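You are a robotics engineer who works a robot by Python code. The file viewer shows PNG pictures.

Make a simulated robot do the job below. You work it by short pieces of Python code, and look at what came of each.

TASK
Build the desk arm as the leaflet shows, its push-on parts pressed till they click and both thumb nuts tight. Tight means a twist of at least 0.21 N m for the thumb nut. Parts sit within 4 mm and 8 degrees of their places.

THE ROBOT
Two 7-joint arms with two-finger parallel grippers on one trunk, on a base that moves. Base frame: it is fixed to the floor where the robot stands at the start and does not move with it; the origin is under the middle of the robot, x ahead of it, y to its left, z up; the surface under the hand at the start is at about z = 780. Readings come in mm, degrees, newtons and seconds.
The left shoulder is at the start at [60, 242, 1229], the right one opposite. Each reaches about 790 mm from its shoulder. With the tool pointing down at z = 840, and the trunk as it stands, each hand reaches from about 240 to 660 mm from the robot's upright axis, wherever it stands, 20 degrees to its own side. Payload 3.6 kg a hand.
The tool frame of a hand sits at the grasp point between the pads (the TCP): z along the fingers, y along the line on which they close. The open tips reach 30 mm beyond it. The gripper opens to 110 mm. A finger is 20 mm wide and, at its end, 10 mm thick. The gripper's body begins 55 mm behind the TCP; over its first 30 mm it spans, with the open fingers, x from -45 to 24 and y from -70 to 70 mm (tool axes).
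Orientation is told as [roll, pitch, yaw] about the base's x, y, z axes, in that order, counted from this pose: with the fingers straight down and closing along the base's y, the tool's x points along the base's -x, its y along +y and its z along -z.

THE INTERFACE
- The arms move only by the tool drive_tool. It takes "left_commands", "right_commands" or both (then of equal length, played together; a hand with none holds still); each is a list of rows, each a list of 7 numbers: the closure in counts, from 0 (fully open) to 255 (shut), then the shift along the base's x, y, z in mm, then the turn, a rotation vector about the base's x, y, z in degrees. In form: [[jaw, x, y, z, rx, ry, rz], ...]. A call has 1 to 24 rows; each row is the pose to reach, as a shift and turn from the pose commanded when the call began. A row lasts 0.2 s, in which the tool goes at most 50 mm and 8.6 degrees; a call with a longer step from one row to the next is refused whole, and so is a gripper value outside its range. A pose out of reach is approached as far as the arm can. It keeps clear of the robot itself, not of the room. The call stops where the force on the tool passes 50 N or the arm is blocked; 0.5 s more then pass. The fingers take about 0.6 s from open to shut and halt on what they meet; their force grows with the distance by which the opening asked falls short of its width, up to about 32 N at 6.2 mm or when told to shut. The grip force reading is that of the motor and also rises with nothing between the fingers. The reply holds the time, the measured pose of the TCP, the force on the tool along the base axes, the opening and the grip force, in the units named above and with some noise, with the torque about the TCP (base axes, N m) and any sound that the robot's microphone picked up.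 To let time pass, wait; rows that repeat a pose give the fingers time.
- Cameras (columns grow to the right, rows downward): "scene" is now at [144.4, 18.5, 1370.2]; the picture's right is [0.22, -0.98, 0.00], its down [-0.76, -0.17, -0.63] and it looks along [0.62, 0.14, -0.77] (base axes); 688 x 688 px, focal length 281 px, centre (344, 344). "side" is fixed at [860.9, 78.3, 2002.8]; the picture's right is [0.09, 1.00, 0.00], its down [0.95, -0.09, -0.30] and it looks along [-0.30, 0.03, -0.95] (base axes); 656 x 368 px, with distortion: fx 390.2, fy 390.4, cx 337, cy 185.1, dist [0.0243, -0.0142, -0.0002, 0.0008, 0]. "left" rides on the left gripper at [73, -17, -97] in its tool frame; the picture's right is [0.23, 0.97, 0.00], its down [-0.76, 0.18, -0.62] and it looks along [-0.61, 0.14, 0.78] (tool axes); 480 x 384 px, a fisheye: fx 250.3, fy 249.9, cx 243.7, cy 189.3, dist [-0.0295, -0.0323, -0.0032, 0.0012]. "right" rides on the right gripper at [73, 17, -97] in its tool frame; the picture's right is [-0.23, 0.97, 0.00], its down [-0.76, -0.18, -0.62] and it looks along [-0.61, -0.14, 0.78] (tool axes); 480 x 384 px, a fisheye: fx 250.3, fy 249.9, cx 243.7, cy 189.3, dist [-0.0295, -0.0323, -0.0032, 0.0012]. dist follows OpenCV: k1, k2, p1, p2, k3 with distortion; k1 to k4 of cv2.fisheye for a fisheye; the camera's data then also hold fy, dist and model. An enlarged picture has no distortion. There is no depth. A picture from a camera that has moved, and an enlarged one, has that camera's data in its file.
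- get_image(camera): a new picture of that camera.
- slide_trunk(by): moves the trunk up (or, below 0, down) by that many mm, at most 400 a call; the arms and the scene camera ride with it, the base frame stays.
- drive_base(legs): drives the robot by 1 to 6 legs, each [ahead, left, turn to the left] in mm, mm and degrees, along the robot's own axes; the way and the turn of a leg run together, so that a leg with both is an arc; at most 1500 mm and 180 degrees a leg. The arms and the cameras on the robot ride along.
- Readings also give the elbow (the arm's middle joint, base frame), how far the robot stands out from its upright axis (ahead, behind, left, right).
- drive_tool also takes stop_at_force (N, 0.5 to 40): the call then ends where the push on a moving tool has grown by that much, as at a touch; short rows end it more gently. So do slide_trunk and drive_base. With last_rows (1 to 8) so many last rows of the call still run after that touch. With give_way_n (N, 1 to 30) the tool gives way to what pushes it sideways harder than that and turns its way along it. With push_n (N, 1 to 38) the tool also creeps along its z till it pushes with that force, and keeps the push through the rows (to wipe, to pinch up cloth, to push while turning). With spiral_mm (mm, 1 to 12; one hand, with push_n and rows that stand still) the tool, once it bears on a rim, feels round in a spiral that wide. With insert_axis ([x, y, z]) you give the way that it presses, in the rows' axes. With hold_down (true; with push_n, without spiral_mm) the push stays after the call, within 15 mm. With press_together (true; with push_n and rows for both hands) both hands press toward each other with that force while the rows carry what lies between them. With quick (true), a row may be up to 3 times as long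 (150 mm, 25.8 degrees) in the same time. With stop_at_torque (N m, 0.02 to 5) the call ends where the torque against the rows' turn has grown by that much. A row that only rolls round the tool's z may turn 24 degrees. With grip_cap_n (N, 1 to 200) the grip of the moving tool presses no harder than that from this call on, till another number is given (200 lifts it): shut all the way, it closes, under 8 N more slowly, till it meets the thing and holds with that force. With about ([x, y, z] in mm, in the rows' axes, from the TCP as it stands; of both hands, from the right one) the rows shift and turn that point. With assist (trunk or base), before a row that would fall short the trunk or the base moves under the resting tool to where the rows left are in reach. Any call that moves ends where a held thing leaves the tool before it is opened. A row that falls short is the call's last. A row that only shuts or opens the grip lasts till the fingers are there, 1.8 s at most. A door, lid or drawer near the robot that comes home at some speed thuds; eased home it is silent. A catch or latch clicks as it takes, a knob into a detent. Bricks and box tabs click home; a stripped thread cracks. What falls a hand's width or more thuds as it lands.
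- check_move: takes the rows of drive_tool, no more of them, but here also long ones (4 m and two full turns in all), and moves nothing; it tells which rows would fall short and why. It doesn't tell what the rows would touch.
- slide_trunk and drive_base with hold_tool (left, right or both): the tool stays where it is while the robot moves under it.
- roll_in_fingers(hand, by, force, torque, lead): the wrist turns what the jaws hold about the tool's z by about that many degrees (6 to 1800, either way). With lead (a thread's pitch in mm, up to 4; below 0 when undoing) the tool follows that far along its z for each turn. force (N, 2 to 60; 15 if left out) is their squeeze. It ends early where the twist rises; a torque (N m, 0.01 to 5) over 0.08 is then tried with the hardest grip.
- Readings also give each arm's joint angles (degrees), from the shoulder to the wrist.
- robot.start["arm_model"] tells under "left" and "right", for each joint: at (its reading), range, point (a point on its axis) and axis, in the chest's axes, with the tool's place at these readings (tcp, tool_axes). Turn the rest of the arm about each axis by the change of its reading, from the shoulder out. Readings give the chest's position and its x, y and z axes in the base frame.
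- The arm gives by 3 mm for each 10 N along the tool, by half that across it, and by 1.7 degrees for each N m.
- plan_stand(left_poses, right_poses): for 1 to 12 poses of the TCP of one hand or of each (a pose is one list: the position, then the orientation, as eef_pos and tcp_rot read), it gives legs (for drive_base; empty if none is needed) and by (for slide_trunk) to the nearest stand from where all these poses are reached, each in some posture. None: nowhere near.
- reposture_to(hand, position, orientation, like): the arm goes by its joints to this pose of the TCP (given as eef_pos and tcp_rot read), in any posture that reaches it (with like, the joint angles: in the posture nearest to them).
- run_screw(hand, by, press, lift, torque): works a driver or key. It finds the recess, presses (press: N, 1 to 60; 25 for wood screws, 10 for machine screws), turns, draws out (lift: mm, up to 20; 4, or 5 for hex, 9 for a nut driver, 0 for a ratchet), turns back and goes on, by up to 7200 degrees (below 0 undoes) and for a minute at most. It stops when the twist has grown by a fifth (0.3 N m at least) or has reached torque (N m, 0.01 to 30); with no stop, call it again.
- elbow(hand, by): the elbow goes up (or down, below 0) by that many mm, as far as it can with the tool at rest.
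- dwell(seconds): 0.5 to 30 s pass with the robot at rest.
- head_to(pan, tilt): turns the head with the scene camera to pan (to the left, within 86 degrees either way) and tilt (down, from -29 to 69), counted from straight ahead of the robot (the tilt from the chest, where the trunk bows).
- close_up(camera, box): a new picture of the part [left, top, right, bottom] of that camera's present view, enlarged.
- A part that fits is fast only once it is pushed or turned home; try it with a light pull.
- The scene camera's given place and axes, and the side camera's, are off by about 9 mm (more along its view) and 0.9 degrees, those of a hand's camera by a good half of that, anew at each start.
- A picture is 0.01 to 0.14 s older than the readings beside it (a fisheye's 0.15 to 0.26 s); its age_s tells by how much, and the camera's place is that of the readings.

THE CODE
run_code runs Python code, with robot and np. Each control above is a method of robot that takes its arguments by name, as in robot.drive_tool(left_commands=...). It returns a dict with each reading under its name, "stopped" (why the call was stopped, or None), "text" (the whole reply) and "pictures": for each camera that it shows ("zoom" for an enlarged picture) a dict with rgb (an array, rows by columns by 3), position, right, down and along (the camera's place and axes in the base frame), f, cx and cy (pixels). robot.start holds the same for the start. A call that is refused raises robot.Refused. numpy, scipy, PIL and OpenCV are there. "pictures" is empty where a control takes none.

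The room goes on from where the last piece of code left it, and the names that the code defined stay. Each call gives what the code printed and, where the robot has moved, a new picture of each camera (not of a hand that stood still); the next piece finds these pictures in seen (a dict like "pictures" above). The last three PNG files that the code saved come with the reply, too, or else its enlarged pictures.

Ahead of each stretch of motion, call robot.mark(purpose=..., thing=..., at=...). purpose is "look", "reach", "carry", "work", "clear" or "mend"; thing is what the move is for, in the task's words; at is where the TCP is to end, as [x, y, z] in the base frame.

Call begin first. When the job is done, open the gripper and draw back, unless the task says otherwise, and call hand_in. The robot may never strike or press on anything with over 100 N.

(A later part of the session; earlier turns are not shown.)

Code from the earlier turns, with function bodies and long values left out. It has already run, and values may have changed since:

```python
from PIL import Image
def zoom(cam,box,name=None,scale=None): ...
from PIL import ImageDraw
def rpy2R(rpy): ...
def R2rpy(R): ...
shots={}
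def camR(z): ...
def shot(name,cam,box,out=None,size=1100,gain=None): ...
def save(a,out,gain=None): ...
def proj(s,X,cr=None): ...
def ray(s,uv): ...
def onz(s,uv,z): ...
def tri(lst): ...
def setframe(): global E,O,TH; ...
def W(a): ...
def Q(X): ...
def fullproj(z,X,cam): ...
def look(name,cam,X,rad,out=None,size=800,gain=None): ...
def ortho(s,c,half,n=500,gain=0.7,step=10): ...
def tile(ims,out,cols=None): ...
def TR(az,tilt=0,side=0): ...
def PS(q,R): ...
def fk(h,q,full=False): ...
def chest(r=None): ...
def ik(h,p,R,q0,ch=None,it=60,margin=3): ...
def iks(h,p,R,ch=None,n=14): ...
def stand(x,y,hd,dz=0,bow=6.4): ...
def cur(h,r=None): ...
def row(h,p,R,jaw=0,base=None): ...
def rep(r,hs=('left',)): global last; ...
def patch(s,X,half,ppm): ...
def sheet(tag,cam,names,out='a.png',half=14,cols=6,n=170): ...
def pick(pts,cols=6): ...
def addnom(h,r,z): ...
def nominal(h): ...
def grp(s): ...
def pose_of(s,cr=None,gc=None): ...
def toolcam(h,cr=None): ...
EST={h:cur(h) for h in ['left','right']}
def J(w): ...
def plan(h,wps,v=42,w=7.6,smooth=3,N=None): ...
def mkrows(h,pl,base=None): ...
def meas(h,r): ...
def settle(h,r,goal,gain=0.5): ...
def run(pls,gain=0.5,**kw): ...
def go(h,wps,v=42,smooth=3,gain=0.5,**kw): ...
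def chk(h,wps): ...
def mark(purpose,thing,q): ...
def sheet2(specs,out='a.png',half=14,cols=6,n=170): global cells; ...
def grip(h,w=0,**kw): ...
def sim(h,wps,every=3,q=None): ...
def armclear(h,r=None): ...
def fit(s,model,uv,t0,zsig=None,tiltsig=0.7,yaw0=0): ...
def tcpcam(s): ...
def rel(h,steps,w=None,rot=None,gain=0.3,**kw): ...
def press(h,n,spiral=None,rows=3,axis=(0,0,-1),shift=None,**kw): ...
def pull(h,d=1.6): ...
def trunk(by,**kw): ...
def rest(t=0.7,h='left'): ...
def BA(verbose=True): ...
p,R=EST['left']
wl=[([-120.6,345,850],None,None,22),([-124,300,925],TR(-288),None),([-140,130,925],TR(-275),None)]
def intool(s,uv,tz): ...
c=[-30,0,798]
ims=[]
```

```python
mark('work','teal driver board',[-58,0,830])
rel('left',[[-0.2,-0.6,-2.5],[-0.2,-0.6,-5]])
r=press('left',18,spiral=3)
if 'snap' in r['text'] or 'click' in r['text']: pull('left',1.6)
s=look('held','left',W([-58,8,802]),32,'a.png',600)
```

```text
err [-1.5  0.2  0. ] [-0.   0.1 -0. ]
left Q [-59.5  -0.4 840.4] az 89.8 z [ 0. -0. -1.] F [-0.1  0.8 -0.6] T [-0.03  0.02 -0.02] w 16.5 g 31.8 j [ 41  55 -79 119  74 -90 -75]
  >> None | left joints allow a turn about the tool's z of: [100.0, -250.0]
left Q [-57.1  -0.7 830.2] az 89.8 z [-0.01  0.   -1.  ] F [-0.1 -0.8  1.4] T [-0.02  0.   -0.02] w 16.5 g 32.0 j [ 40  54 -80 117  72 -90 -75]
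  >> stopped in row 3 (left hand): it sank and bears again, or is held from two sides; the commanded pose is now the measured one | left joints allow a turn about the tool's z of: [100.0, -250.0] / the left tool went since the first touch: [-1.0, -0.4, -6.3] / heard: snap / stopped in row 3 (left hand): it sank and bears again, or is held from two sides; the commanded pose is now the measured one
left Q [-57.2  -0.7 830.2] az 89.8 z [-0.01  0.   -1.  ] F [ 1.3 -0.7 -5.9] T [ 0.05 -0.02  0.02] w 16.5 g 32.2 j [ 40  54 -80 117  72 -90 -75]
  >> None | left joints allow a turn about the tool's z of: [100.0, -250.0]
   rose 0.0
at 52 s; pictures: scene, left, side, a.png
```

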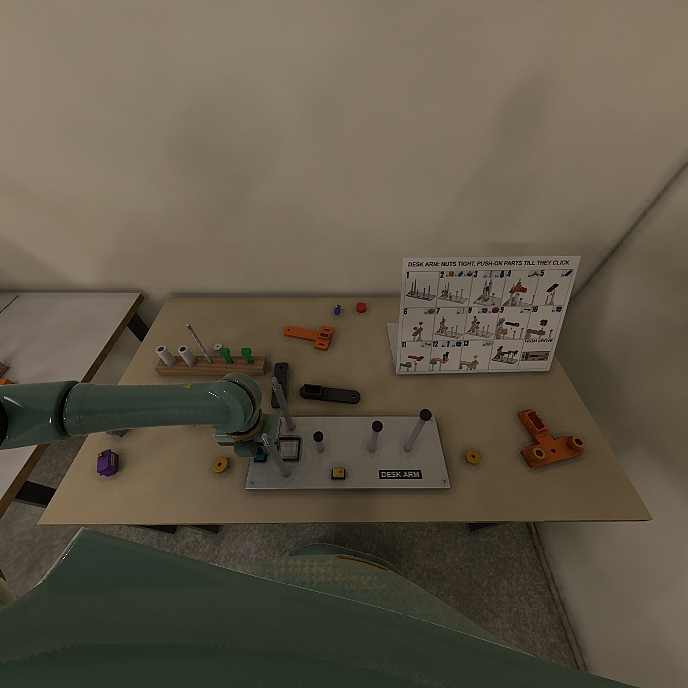

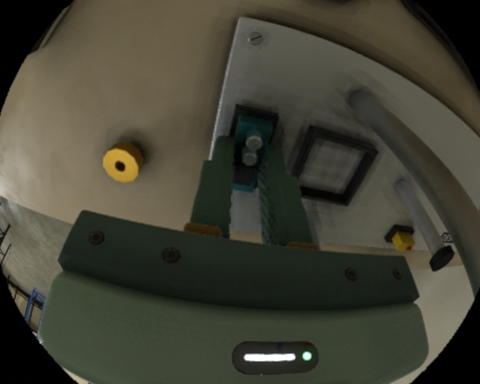

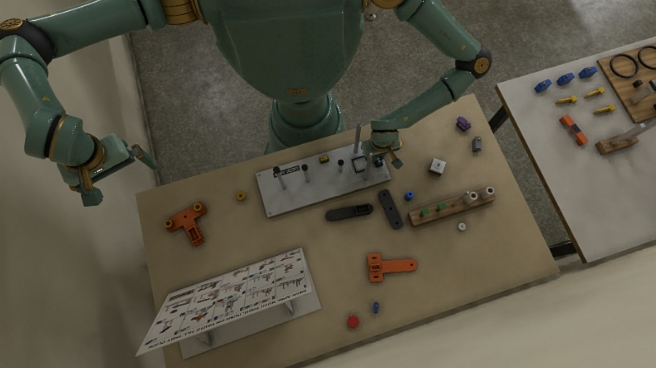

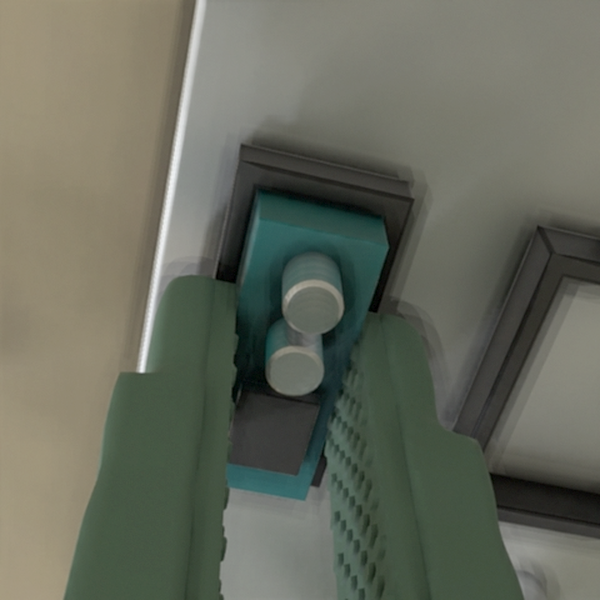

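```python
def boxpts(lo,hi,n=(2,2,2)):
    return np.array(np.meshgrid(*[np.linspace(a,b,k) for a,b,k in zip(lo,hi,n)],indexing='ij')).reshape(3,-1).T
def handpts(h,w,n=(2,2,2)):
    pn,Rn=nominal(h); out={}
    out['cam']=boxpts([-17,-17,-42],[17,17,2],n)@Rn.T+pn
    out['body']=boxpts([-24,-63,-118],[24,63,-55],n); out['box']=boxpts([-46,-21,-110],[-24,21,-55],n)
    for sg in(-1,1):
        out['f%d'%sg]=boxpts([-10,sg*w/2,10],[10,sg*(w/2+10),30],n); out['g%d'%sg]=boxpts([-11,sg*w/2,-55],[11,sg*(w/2+15),10],n)
    a=np.linspace(0,2*np.pi,16,endpoint=False)
    out['ring']=np.array([[r*np.cos(t),r*np.sin(t),z] for r,z in[(30,-125),(44,-145),(44,-170),(48,-189),(45,-225)] for t in a])
    return out
s=shots['t1']; im=Image.fromarray((255*(s['img']/255)**.7).astype(np.uint8)); d=ImageDraw.Draw(im)
p,R=cur('right',robot.start)
for k,v in handpts('right',110).items():
    for u in proj(s,p+v@R.T): d.ellipse([u[0]-3,u[1]-3,u[0]+3,u[1]+3],fill='red' if k=='cam' else 'cyan')
im.crop((150,0,800,650)).save('a.png')
def clear(h,q,R,w,obst):
    out={}
    for k,v in handpts(h,w,(8,8,8)).items():
        X=Q(W(q)+v@R.T)
        for nm,(cx,cy,rad,top) in obst.items():
            dd=np.hypot(np.maximum(np.hypot(X[:,0]-cx,X[:,1]-cy)-rad,0),np.maximum(X[:,2]-top,0)).min()
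            if dd<20: out[k+'/'+nm]=round(float(dd),1)
    return out
OB=dict(rodN=(0,-50,7,1006),rodF=(0,50,7,1006),p1=(70,0,10,871),p2=(183,0,10,921),p3=(262,0,10,970),drvA=(-58,15,9,816),drvB=(-58,-15,10,810),table=(0,0,2000,779))
for tilt in[40,45,50]:
    R=TR(0,tilt); zt=E@R[:,2]; 
    q=np.array([0,0,791+30])-zt*17; print(tilt,q.round(1),clear('left',q,R,52,OB),'lowest tip',Q(W(q)+R@np.array([-10,0,30]))[2].round(1))
```

```text
40 [-10.9   0.  834. ] {'cam/rodF': 2.5, 'f-1/rodF': 7.0, 'g-1/rodF': 2.0, 'f1/rodN': 7.0, 'g1/rodN': 2.0} lowest tip 804.6
45 [-12.   0. 833.] {'cam/rodF': 13.6, 'f-1/rodF': 7.0, 'g-1/rodF': 2.0, 'f1/rodN': 7.0, 'g1/rodN': 2.0} lowest tip 804.7
50 [-13.   -0.  831.9] {'f-1/rodF': 7.0, 'g-1/rodF': 2.0, 'f1/rodN': 7.0, 'g1/rodN': 2.0} lowest tip 805.0
at 52 s; pictures: a.png
```

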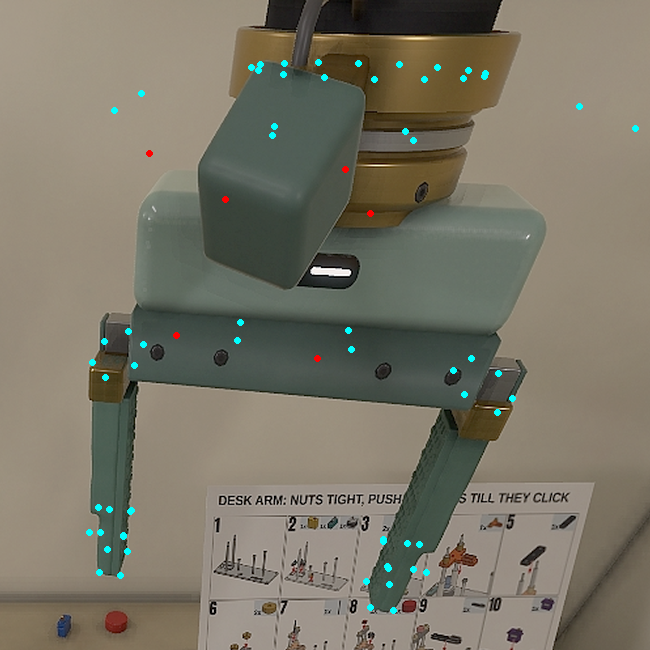

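```python
def tcpfor(G,R,d): return np.array(G,float)-d*(E@R[:,2])
Rs=TR(-309.1,50); G=[-234.7,88.3,809]
wl=[([-58,0,862],None,None,20),([-150,15,895],TR(-275,5),50),(tcpfor(G,Rs,62)+[0,0,12],Rs,64)]
Rp=TR(0,50)
q=sim('left',wl+[(tcpfor(G,Rs,17),None),(tcpfor(G,Rs,17)+[0,0,50],None),([-110,5,880],Rp),(tcpfor([0,0,821],Rp,17),Rp)],3)
pl=plan('left',wl+[(tcpfor(G,Rs,17),None),(tcpfor(G,Rs,17)+[0,0,50],None),([-110,5,880],Rp),(tcpfor([0,0,821],Rp,17),Rp)])
print(robot.check_move(left_commands=mkrows('left',pl[::2]))['text'])
```

```text
0 [-57.  -1. 837.] [ 41.  55. -79. 118.  73. -90. -75.] e0.000 [-321.  -75. 1118.]
3 [-108.    8.  880.] [ 42.  67. -77. 126.  75. -87. -82.] e0.000 [-365.  -95. 1166.]
6 [-178.   24.  887.] [  35.   84.  -76.  128.   54.  -57. -103.] e0.000 [-407. -146. 1229.]
9 [-223.   38.  873.] [ 28.  91. -81. 119.   5. -21. -95.] e0.000 [-418. -167. 1257.]
12 [-253.   60.  847.] [  27.   86.  -88.  101. -100.  -23.   -2.] e0.000 [-413. -161. 1231.]
15 [-228.   70.  866.] [  32.   86.  -88.  103. -116.  -19.    8.] e0.001 [-413. -159. 1236.]
18 [-173.   40.  875.] [  52.   85. -105.  106. -163.  -21.   42.] e0.001 [-409. -147. 1236.]
21 [-112.   10.  875.] [  88.   73. -146.  107. -163.  -25.   38.] e0.009 [-380.  -84. 1243.]
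24 [-25.   1. 838.] [  71.   60. -130.  106. -157.  -13.   28.] e0.000 [-336.  -43. 1194.]
25 [-13.   0. 832.] [  69.   58. -128.  105. -157.  -12.   26.] e0.000 [-329.  -40. 1184.]
every row is in reach
at 52 s; pictures: scene, side
```

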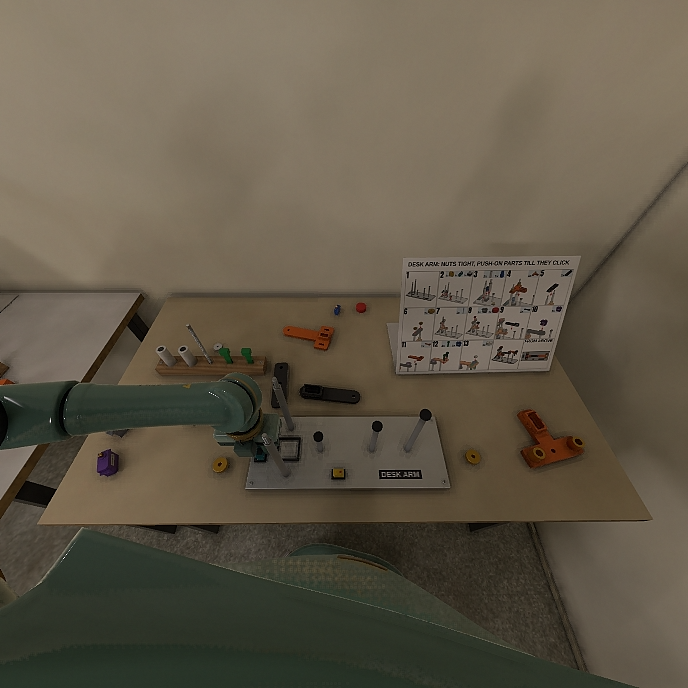

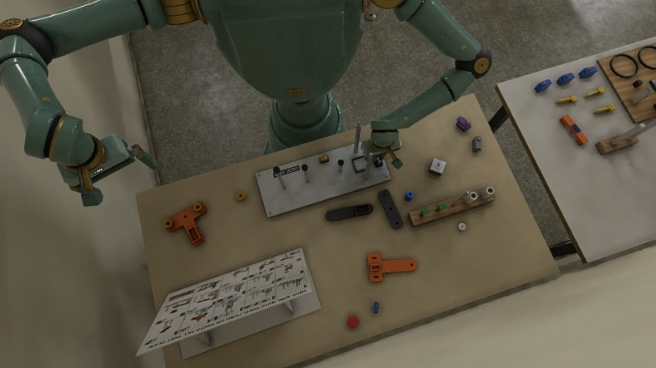

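```python
mark('clear','teal driver board',[-58,0,862])
grip('left',28)
mark('reach','motor',tcpfor(G,Rs,17))
wl=[([-58,0,862],None,None,20),([-150,15,895],TR(-275,5),50),(tcpfor(G,Rs,58)+[0,0,8],Rs,64)]
r=go('left',wl); armclear('left'); rest()
c=[G[0],G[1],813]; look('stL','left',W(c),45); tile([ortho('stL',c,35,560,step=5)],'b.png')
```

```text
err [ 0.2  0.5 -0.3] [0. 0. 0.]
left Q [-57.   -0.2 829.9] az 89.8 z [-0.01  0.   -1.  ] F [ 1.  -0.9  0.7] T [-0.01  0.    0.01] w 27.5 g 0.1 j [ 40  54 -80 117  72 -90 -75]
  >> None | left joints allow a turn about the tool's z of: [100.0, -250.0]
   err [0.2 0.4 2.1] [-0.1  0.2  0.1]
left Q [-262.5   54.2  856.4] az 51.0 z [ 0.48  0.59 -0.65] F [ 0.2 -0.7 -0.7] T [0.   0.01 0.  ] w 62.7 g 0.2 j [  22   88  -83  101 -104  -26    2]
  >> None | left joints allow a turn about the tool's z of: [170.0, -170.0]
elbow [-415. -167. 1241.] wrist [-352.  -59.  979.] forearm axis to rods [353. 369.]
   err [0.4 0.2 1.3] [-0.1  0.1  0.2]
left Q [-262.2   54.2  856.6] az 51.1 z [ 0.48  0.59 -0.65] F [ 0.4 -0.2 -0.8] T [ 0.03 -0.02 -0.01] w 62.7 g 0.0 j [  22   88  -83  101 -103  -26    2]
at 57 s; pictures: scene, left, side, b.png
```

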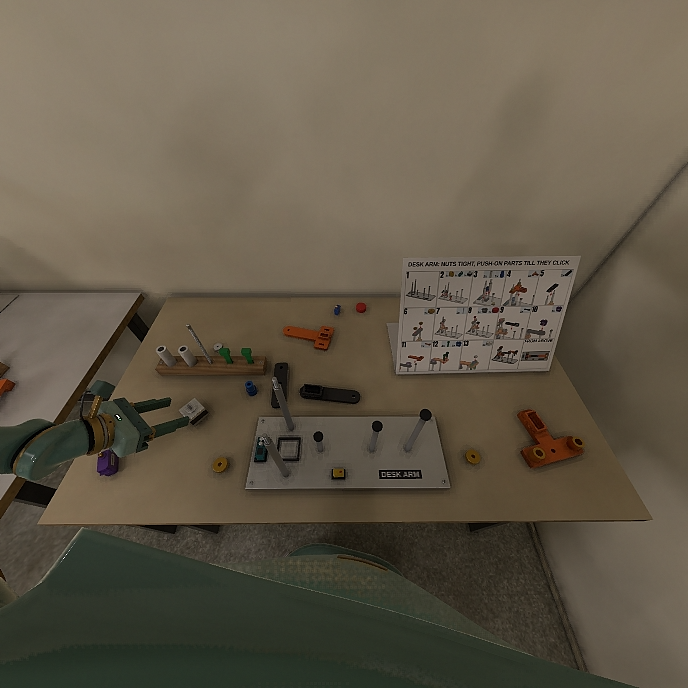

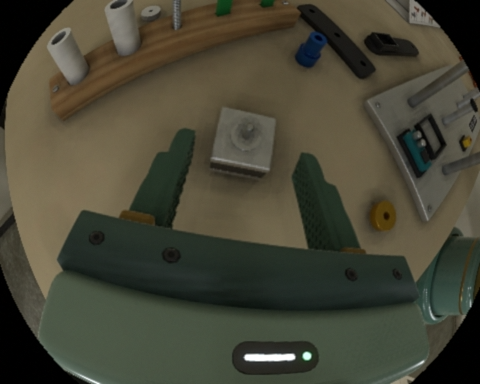

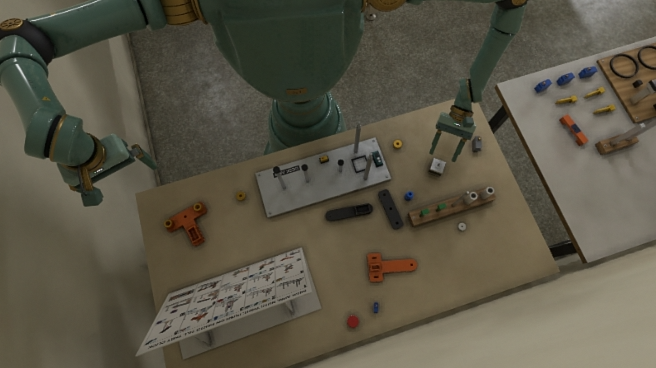

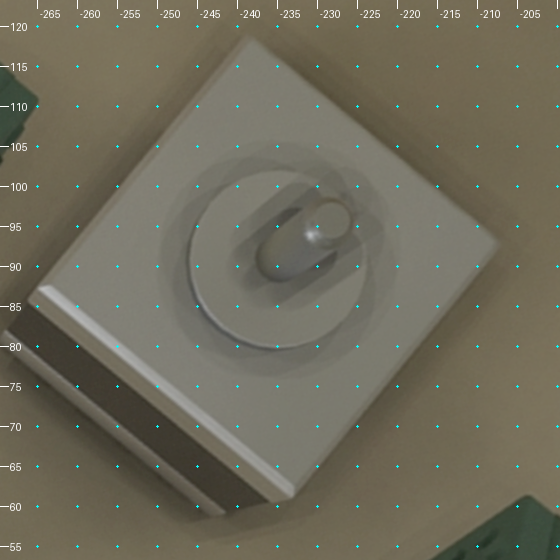

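```python
print('tcp',Q(tcpcam('stL')[0]),Q(EST['left'][0]))
G=[-235.6,89.7,809]; Rs=TR(51,50)
r=go('left',[(tcpfor(G,Rs,17),Rs,None,14)])
grip('left'); rest(0.5)
zpick=EST['left'][0][2]; Rpick=EST['left'][1]
look('held','left',W([G[0],G[1],813]),40); tile([ortho('held',[G[0],G[1],813],35,560,step=5)],'b.png'); print('tcp',Q(tcpcam('held')[0]))
```

```text
tcp [-263.71   56.3   855.09] [-262.34   54.13  856.1 ]
   err [-0.2 -0.4 -0.9] [-0.2  0.2  0.1]
left Q [-244.    79.2  819. ] az 51.1 z [ 0.48  0.59 -0.65] F [-0.6 -0.1  0.4] T [-0.02  0.04  0.02] w 62.7 g 0.0 j [  24   79  -82   93 -105  -23    2]
  >> None | left joints allow a turn about the tool's z of: [210.0, -170.0]
   err [-0.   0.2 -0.5] [ 0.  -0.2 -0.1]
left Q [-243.9   79.6  819. ] az 51.0 z [ 0.48  0.59 -0.64] F [-0.9  0.3  1.5] T [ 0.03 -0.09 -0.04] w 41.6 g 31.7 j [  24   79  -82   93 -106  -23    3]
  >> None | left joints allow a turn about the tool's z of: [210.0, -170.0]
   err [ 0.1  0.2 -0.3] [-0.1 -0.1 -0.2]
left Q [-243.8   79.6  819. ] az 50.8 z [ 0.48  0.59 -0.64] F [-0.9 -0.9  1.6] T [ 0.01 -0.06  0.01] w 41.6 g 32.1 j [  24   79  -82   93 -106  -23    3]
tcp [-244.29   81.82  818.27]
at 61 s; pictures: scene, left, side, b.png
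```

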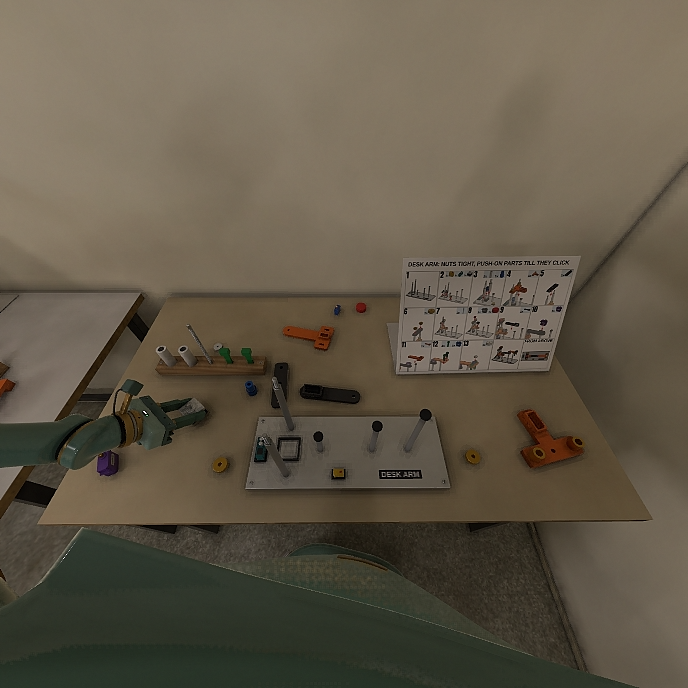

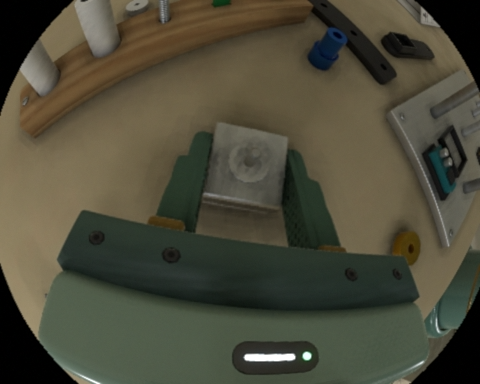

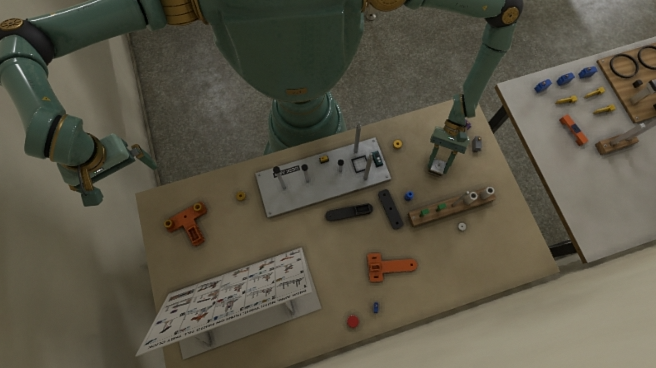

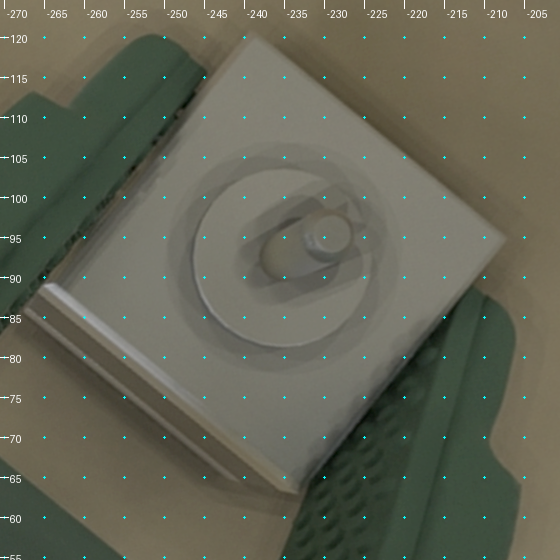

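```python
_shot0=shot
def shot(name,cam,box,out=None,size=1100,gain=None):
    d=_shot0(name,cam,box,out,size,gain)
    if cam in EST:
        p,R=EST[cam]; pn,Rn=nominal(cam); d['p']=p+R@pn; d['R']=R@Rn
    return d
def sheetL(h,X,half,out='b.png',n=560,step=5):
    look('held',h,W(X),half*1.25); tile([ortho('held',X,half,n,step=step)],out); print('tcp',Q(tcpcam('held')[0]).round(1))
mark('carry','motor',[-13,0,848])
Rp=TR(0,50)
r=go('left',[([-243,78,860],None,None,20),([-150,10,880],Rp,None),([-100,0,878],None,None,30),([-40,0,868],None,None,22),([-13,0,860],None,None,12),([-13,0,849],None,None,8)]); armclear('left'); rest()
sheetL('left',[0,0,800],40)
```

```text
err [-153.6   22.6   25.4] [-0.1 -0.  10.1]
left Q [-166.6   22.6  874.4] az 10.1 z [ 0.75  0.13 -0.64] F [ 1.3 -0.9 -3.4] T [-0.01  0.03  0.01] w 41.6 g 32.7 j [  90   80 -147  102 -165  -31   44]
  >> None | left hand out of reach, approached as far as the arm can: row 9 (row 9: joint 3, 5 at its end (1 is at the shoulder); short by 9.0 mm and 4.0 degrees) / left joints allow a turn about the tool's z of: [210.0, -130.0]
elbow [-399. -113. 1247.] wrist [-310.   -4.  997.] forearm axis to rods [313. 314.]
   err [0.2 0.5 0. ] [0.1 0.  0.1]
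left Q [-166.4   23.1  874.4] az 10.2 z [ 0.75  0.14 -0.64] F [ 0.7 -0.2 -3.5] T [0.   0.05 0.02] w 41.6 g 32.1 j [  90   80 -147  102 -165  -31   44]
tcp [-166.5   22.9  874.4]
at 64 s; pictures: scene, left, side, b.png
```

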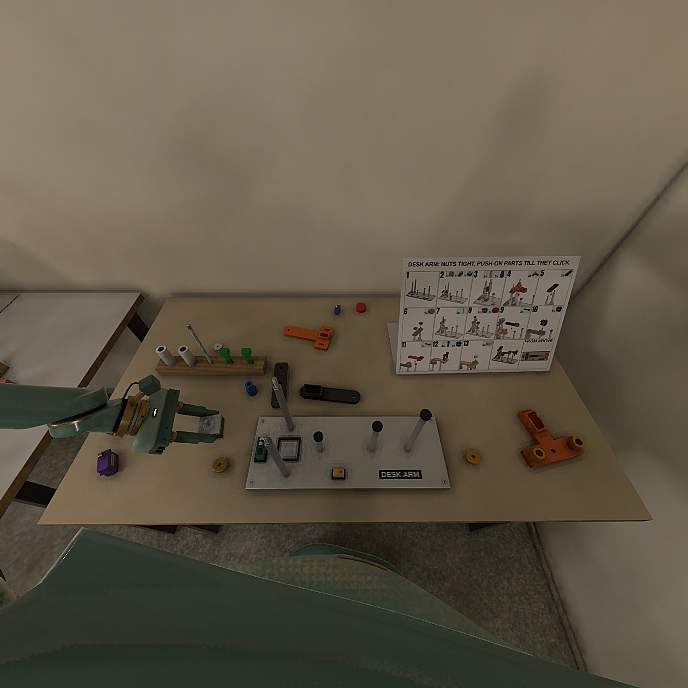

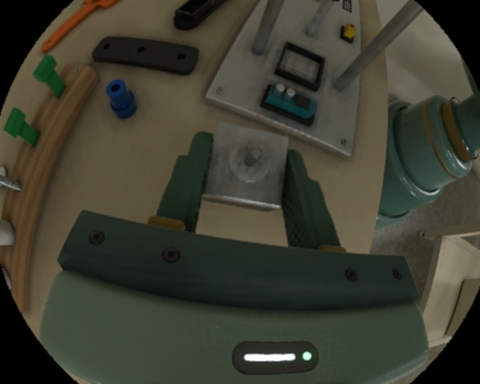

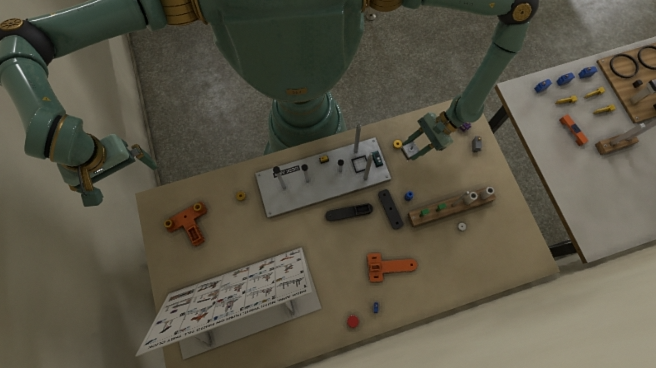

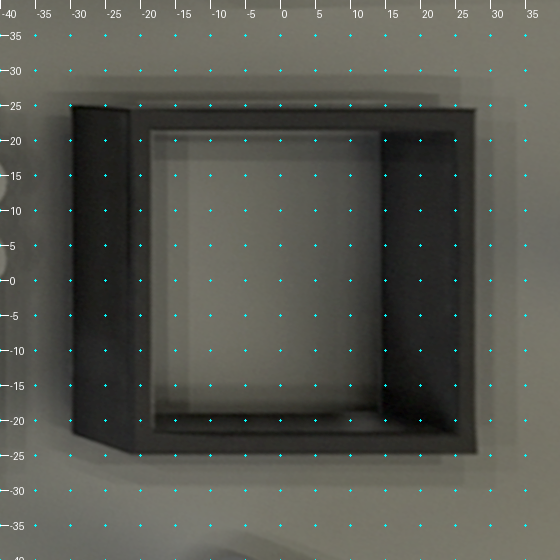

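```python
def chk(h,wps):
    pl=plan(h,wps); n=len(pl); pl=[pl[int(round(i))] for i in np.linspace(0,n-1,min(n,24))]
    t=robot.check_move(**{h+'_commands':mkrows(h,pl)})['text']; print(h,n,'rows:',t); return t.startswith('every')
wl=[([-110,8,868],TR(9,50),None,30),([-70,0,864],Rp,None,20),([-40,0,862],None,None,18),([-13,0,860],None,None,12),([-13,0,851],None,None,8)]
ok=chk('left',wl+[([-13,0,830],None,None,10)])
sim('left',wl+[([-13,0,830],None,None,10)],2)
if ok:
    mark('carry','motor',[-13,0,851])
    r=go('left',wl); armclear('left'); rest(); sheetL('left',[0,0,803],40)
```

```text
left 14 rows: every row is in reach
0 [-158.   21.  873.] [  88.   79. -146.  103. -163.  -30.   41.] e0.004 [-395. -110. 1247.]
2 [-115.   10.  869.] [  84.   75. -142.  108. -160.  -22.   35.] e0.000 [-385.  -94. 1238.]
4 [-76.   2. 865.] [  82.   69. -141.  109. -161.  -19.   33.] e0.000 [-366.  -67. 1229.]
6 [-43.  -0. 862.] [  80.   64. -137.  110. -160.  -15.   32.] e0.000 [-350.  -49. 1220.]
8 [-21.   0. 859.] [  77.   61. -133.  110. -159.  -11.   30.] e0.001 [-341.  -42. 1209.]
10 [-13.   0. 848.] [  73.   60. -130.  108. -159.  -10.   29.] e0.001 [-335.  -40. 1197.]
12 [-13.   0. 833.] [  69.   59. -128.  105. -158.  -11.   28.] e0.000 [-330.  -41. 1185.]
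13 [-13.   0. 830.] [  68.   58. -127.  105. -158.  -12.   28.] e0.000 [-329.  -41. 1182.]
   err [-0.8  1.9 -0.8] [ 0.1 -0.1 -0.3]
left Q [-13.8   1.9 850.2] az -0.3 z [ 0.77 -0.   -0.64] F [-0.3 -0.6 -2.5] T [-0.02  0.04  0.04] w 41.6 g 31.4 j [  76   58 -134  108 -147  -12   18]
  >> None | left joints allow a turn about the tool's z of: [200.0, -180.0]
elbow [-331.  -33. 1203.] wrist [-158.    1.  972.] forearm axis to rods [166. 166.]
   err [-0.4  0.9 -0.3] [ 0.1 -0.1 -0.1]
left Q [-13.8   1.9 850.3] az -0.3 z [ 0.77 -0.   -0.64] F [ 0.7  1.  -2.6] T [ 0.01 -0.    0.  ] w 41.6 g 32.1 j [  76   58 -134  108 -147  -12   18]
tcp [-13.6   1.5 850.4]
at 67 s; pictures: scene, left, side, b.png
```

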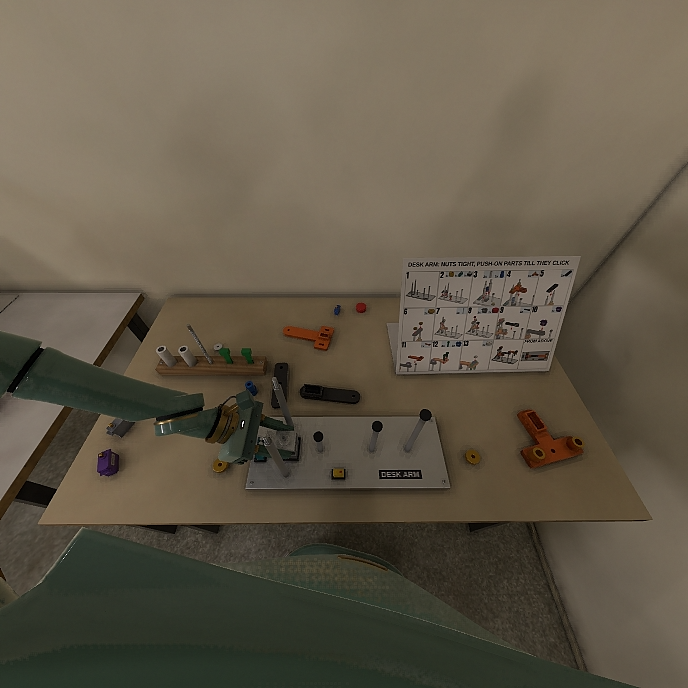

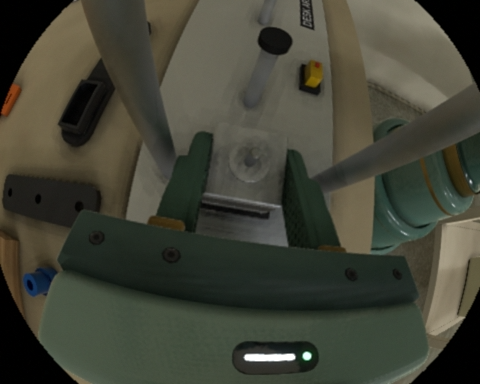

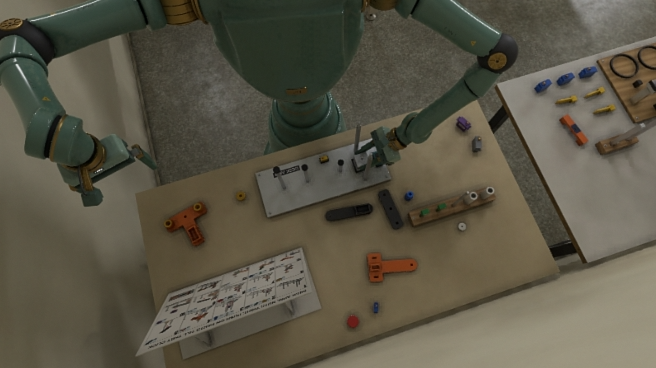

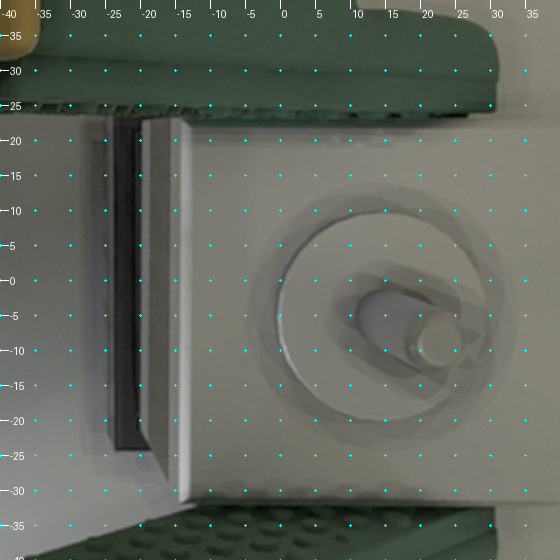

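```python
mark('work','motor',[-13,0,831])
rel('left',[[1.0,-1.1,-2],[1.0,-1.1,-4]])
r=press('left',20,spiral=3)
if 'snap' in r['text'] or 'click' in r['text']: pull('left',1.8)
look('t','scene',W([0,0,815]),50,'a.png',600)
```

```text
err [ 0.2 -0.3  0.9] [ 0.1 -0.  -0.1]
left Q [-12.4   0.1 847.3] az -0.3 z [ 0.77 -0.   -0.64] F [-0.6  0.4 -2.3] T [ 0.    0.05 -0.02] w 41.6 g 31.9 j [  74   58 -133  108 -146  -11   18]
  >> None | left joints allow a turn about the tool's z of: [200.0, -180.0]
left Q [-13.1   0.6 830.8] az -0.5 z [ 0.77 -0.01 -0.64] F [-3.  -6.6  9.5] T [-0.   -0.02  0.13] w 41.6 g 31.4 j [  73   56 -134  104 -142  -15   17]
  >> None | left joints allow a turn about the tool's z of: [200.0, -170.0] / the left tool went since the first touch: [0.7, 0.0, -0.2]
at 86 s; pictures: scene, left, side, a.png
```

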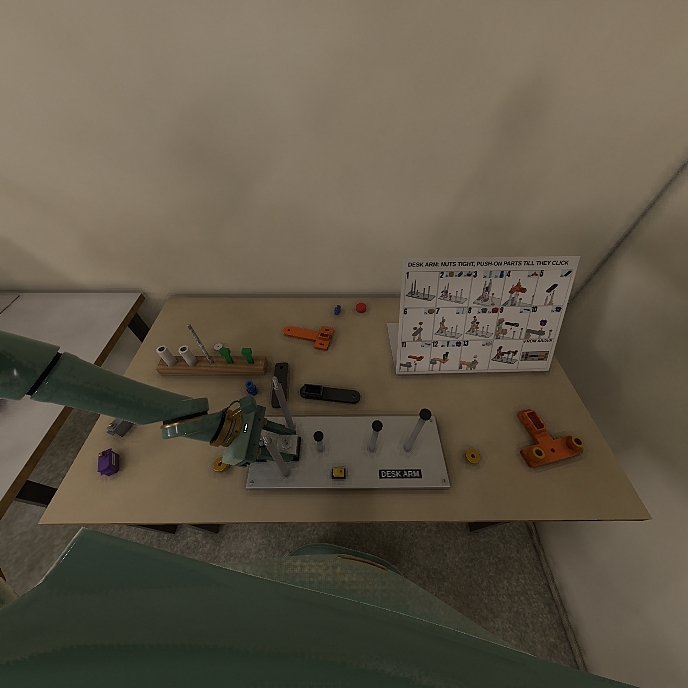

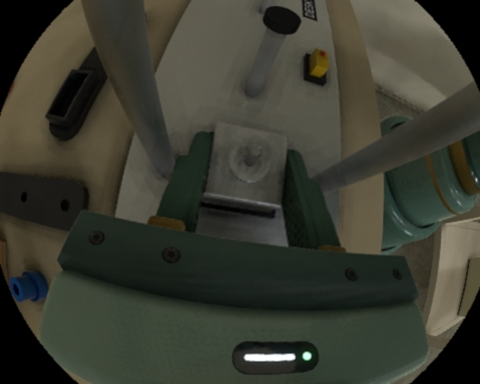

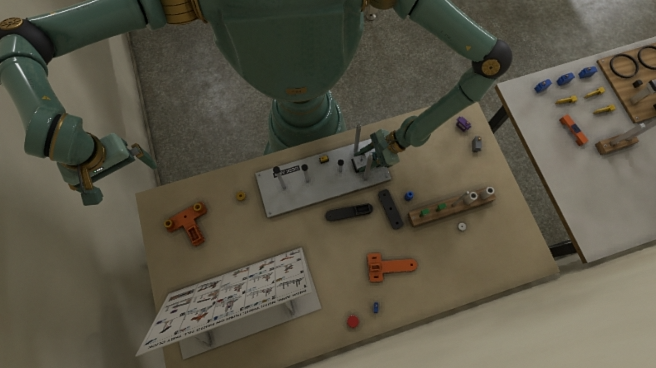

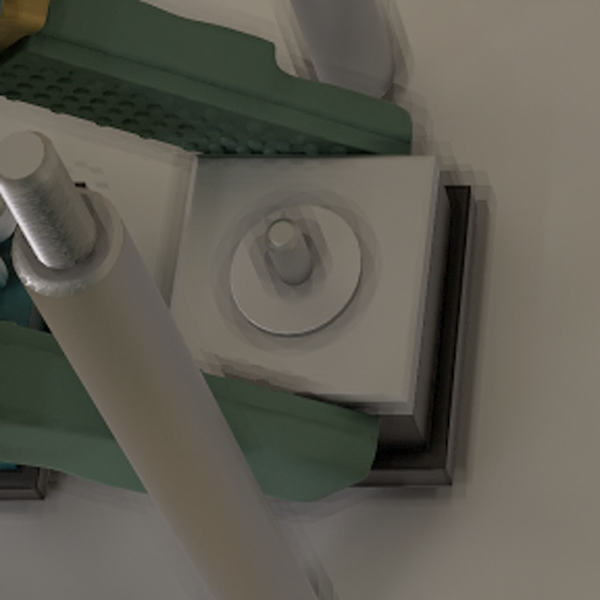

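```python
r=press('left',24,rows=6,shift=[-0.5,-0.8,0])
if 'snap' in r['text'] or 'click' in r['text']: print('snapped')
```

```text
left Q [-13.1   0.5 830.4] az -0.7 z [ 0.78 -0.01 -0.63] F [-2.1 -7.6 18.8] T [0.07 0.03 0.  ] w 41.6 g 32.0 j [  72   56 -134  103 -142  -16   16]
  >> None | left joints allow a turn about the tool's z of: [200.0, -170.0]
at 88 s; pictures: scene, side
```

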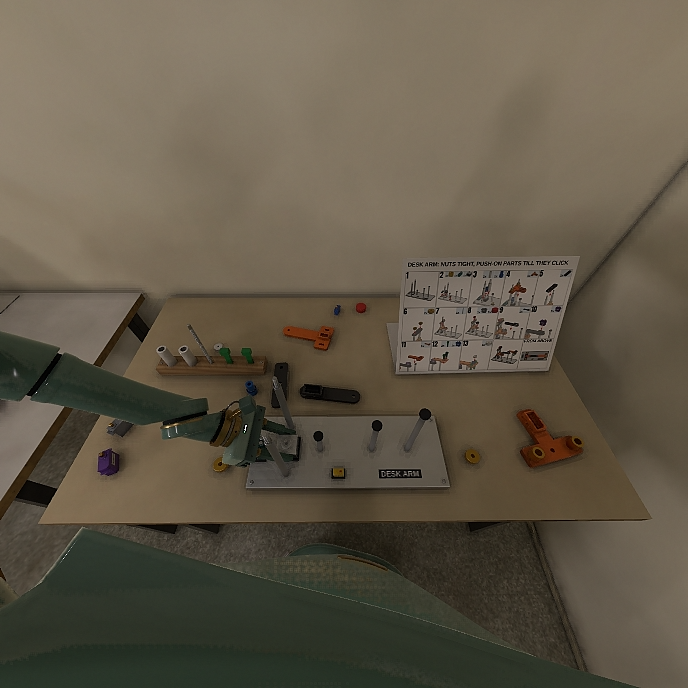

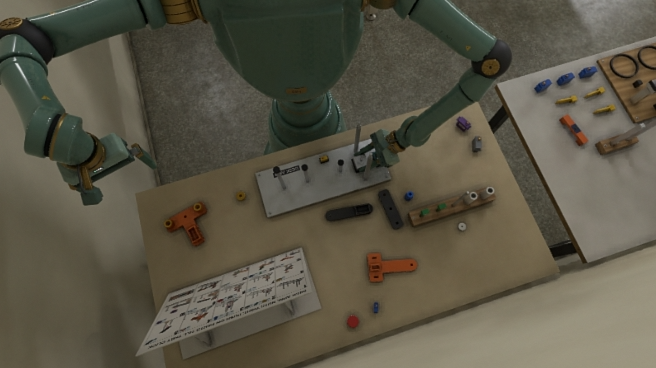

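```python
look('t','scene',W([0,0,810]),45,'a.png',700,gain=0.55)
look('u','side',W([0,0,810]),55,'c.png',800,gain=0.55)
sheetL('left',[0,0,825],40)
```

```text
tcp [-13.1   0.5 830.4]
at 88 s; pictures: a.png, c.png, b.png
```

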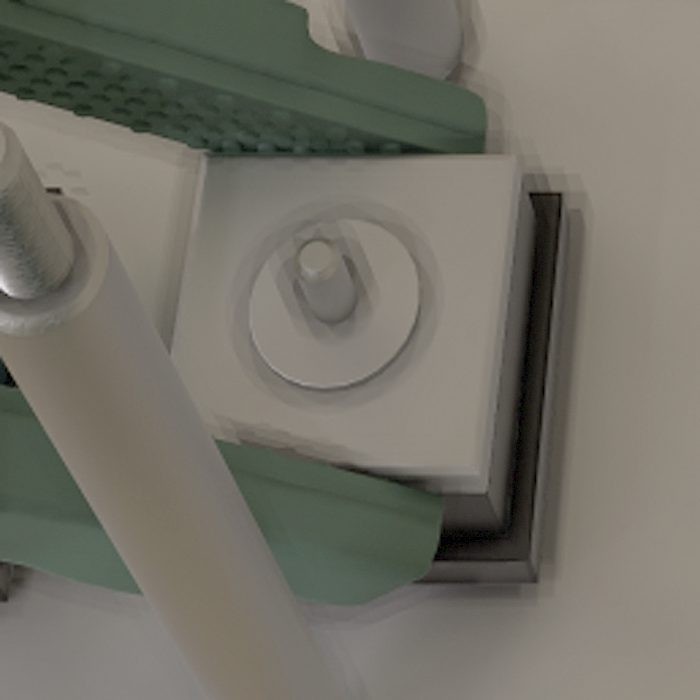

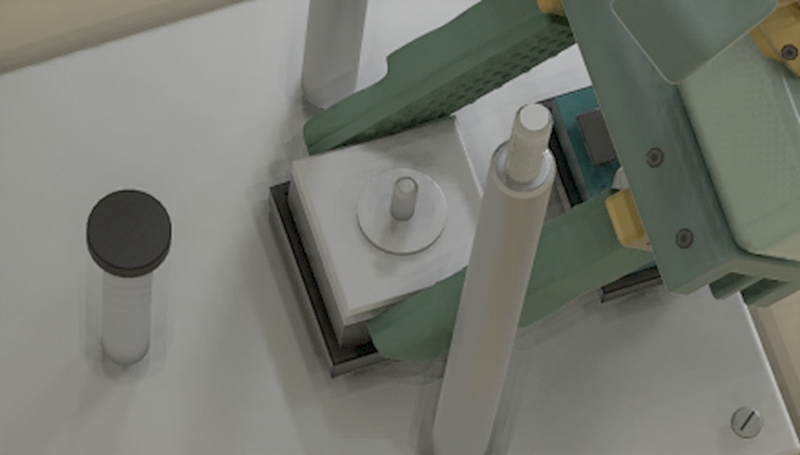

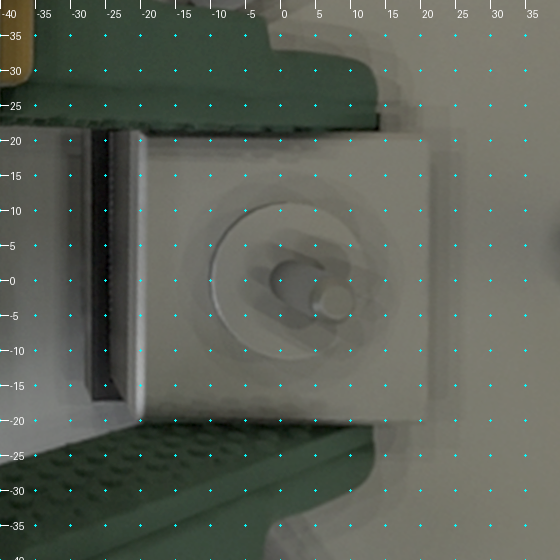

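```python
r=rep(robot.dwell(seconds=0.5)); settle('left',r,None)
r=pull('left',2.5)
```

```text
left Q [-13.1   0.5 830.4] az -0.7 z [ 0.78 -0.01 -0.63] F [-3.9 -9.1 21. ] T [-0.09 -0.05  0.04] w 41.6 g 32.0 j [  72   56 -134  103 -142  -16   16]
left Q [-13.    0.5 830.4] az -0.7 z [ 0.78 -0.01 -0.63] F [-3.9 -4.9 12.9] T [ 0.08 -0.05  0.09] w 41.6 g 31.9 j [  72   56 -134  103 -142  -16   16]
  >> None | left joints allow a turn about the tool's z of: [200.0, -170.0]
   rose 0.0
at 89 s; pictures: scene, side
```

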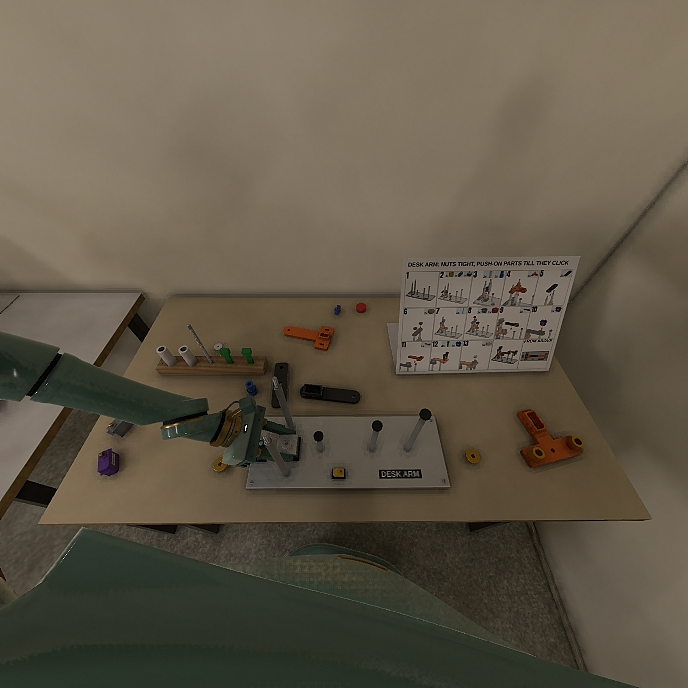

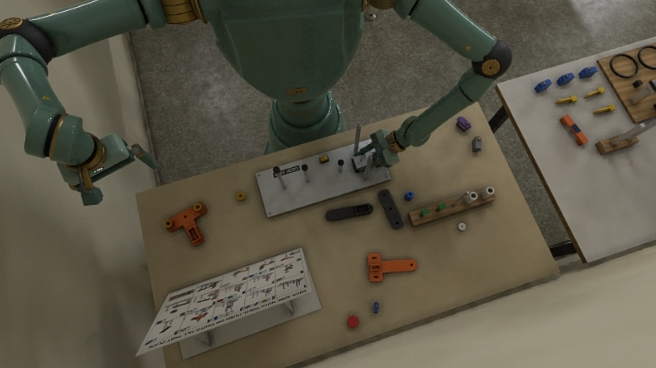

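```python
r=pull('left',6.3)
```

```text
left Q [-11.6   0.4 831.5] az -0.6 z [ 0.77 -0.02 -0.64] F [-0.7 -4.  -3.7] T [-0.15  0.02  0.03] w 41.6 g 32.0 j [  73   56 -134  104 -142  -15   16]
  >> None | left joints allow a turn about the tool's z of: [200.0, -170.0]
   rose 1.1
at 90 s; pictures: scene, side
```

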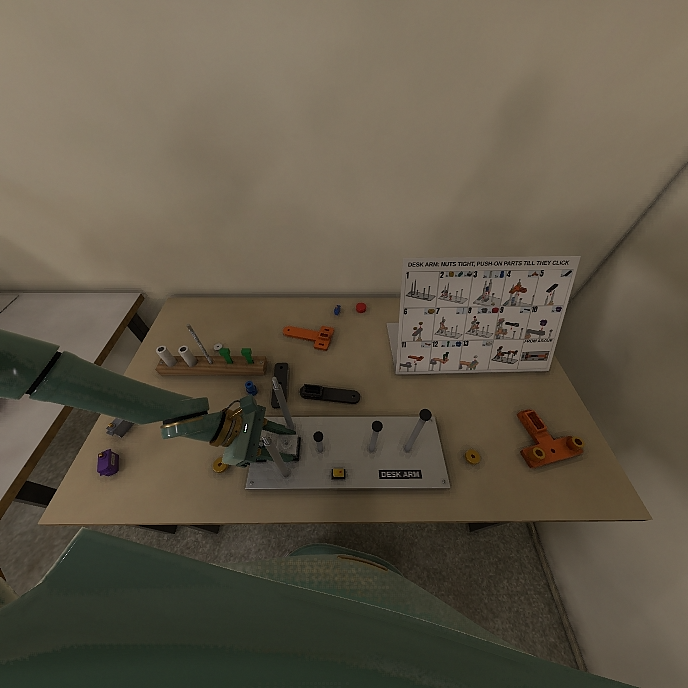

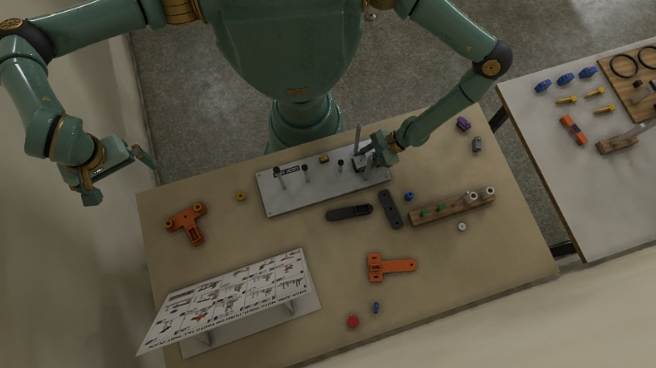

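```python
mark('mend','motor',[-13,0,835])
rel('left',[[-0.5,-0.8,-0.8]]*2)
grip('left',48)
go('left',[([-12,0,835.5],TR(0,50),None,5)])
grip('left')
mark('work','motor',[-12,0,835])
r=press('left',26,rows=8)
```

```text
err [0.5 0.7 0.7] [0.1 0.  0.1]
left Q [-11.6   0.3 831.4] az -0.5 z [ 0.77 -0.02 -0.64] F [ 0.7 -3.5 -1.5] T [-0.03  0.06  0.  ] w 41.6 g 31.9 j [  73   56 -134  104 -142  -15   16]
  >> None | left joints allow a turn about the tool's z of: [200.0, -170.0]
   err [0.8 2.7 1.1] [ 0.  0. -0.]
left Q [-11.1   2.5 832. ] az -0.6 z [ 0.77 -0.02 -0.64] F [ 0.4 -0.1  0.4] T [0.03 0.   0.  ] w 47.9 g 0.0 j [  74   55 -134  104 -142  -15   17]
  >> None | left joints allow a turn about the tool's z of: [200.0, -170.0]
   err [0.6 1.7 0.3] [ 0.2  0.1 -0. ]
left Q [-11.4   1.7 835.8] az -0.0 z [ 0.77  0.   -0.64] F [ 0.4 -0.1 -0.3] T [-0.01  0.02 -0.01] w 47.9 g 0.1 j [  73   57 -133  106 -143  -12   14]
  >> None | left joints allow a turn about the tool's z of: [200.0, -180.0]
   err [-0.7 -0.4 -0.5] [ 0.2  0.1 -0.3]
left Q [-12.4   0.4 835.1] az -0.3 z [ 0.76 -0.   -0.65] F [ 0.4 -2.7  1.1] T [ 0.    0.01 -0.06] w 41.8 g 31.6 j [  73   57 -133  106 -143  -12   14]
  >> None | left joints allow a turn about the tool's z of: [200.0, -180.0]
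left Q [-13.6   0.5 834. ] az 0.0 z [ 0.77  0.01 -0.64] F [-2.8 -4.4 25.4] T [-0.18 -0.13  0.08] w 41.8 g 32.3 j [  72   57 -132  105 -142  -14   14]
  >> None | left joints allow a turn about the tool's z of: [200.0, -180.0]
at 95 s; pictures: scene, left, side
```

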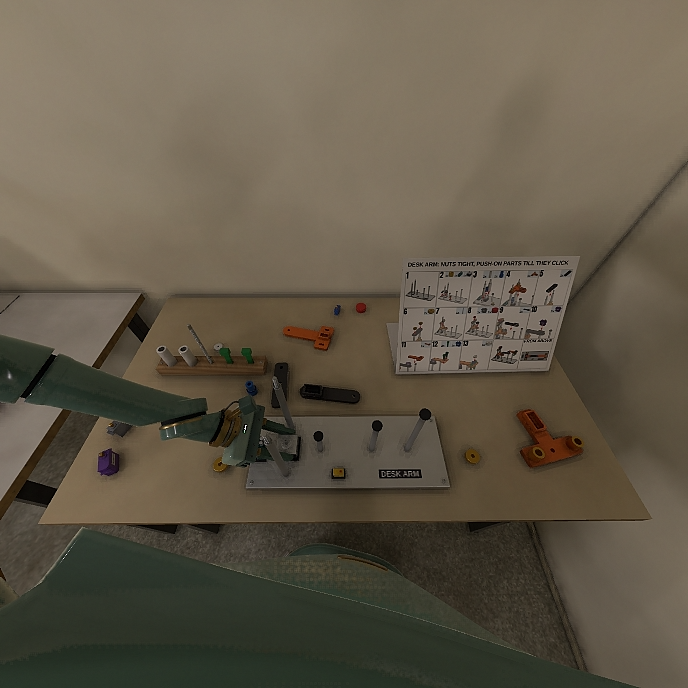

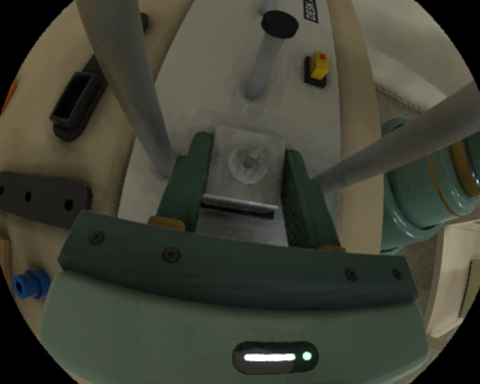

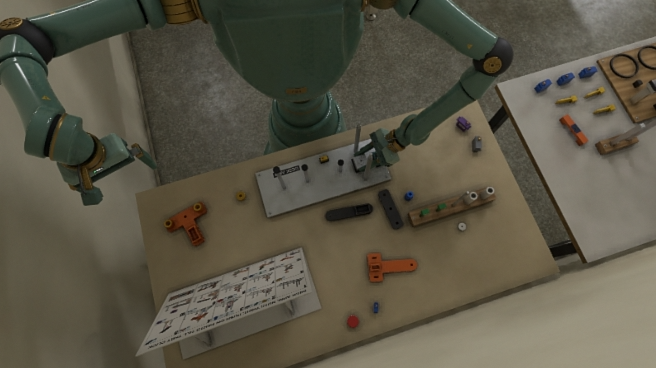

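```python
r=press('left',37,rows=6,shift=[0,-0.7,0])
look('t','scene',W([0,0,810]),45,'a.png',600,gain=0.55)
```

```text
left Q [-13.2  -0.3 827.9] az -0.2 z [ 0.78 -0.   -0.63] F [-1.7 -2.6 35.9] T [-0.45 -0.18 -0.08] w 41.5 g 32.6 j [  71   56 -132  103 -142  -15   15]
  >> None | left joints allow a turn about the tool's z of: [200.0, -180.0]
at 97 s; pictures: scene, left, side, a.png
```

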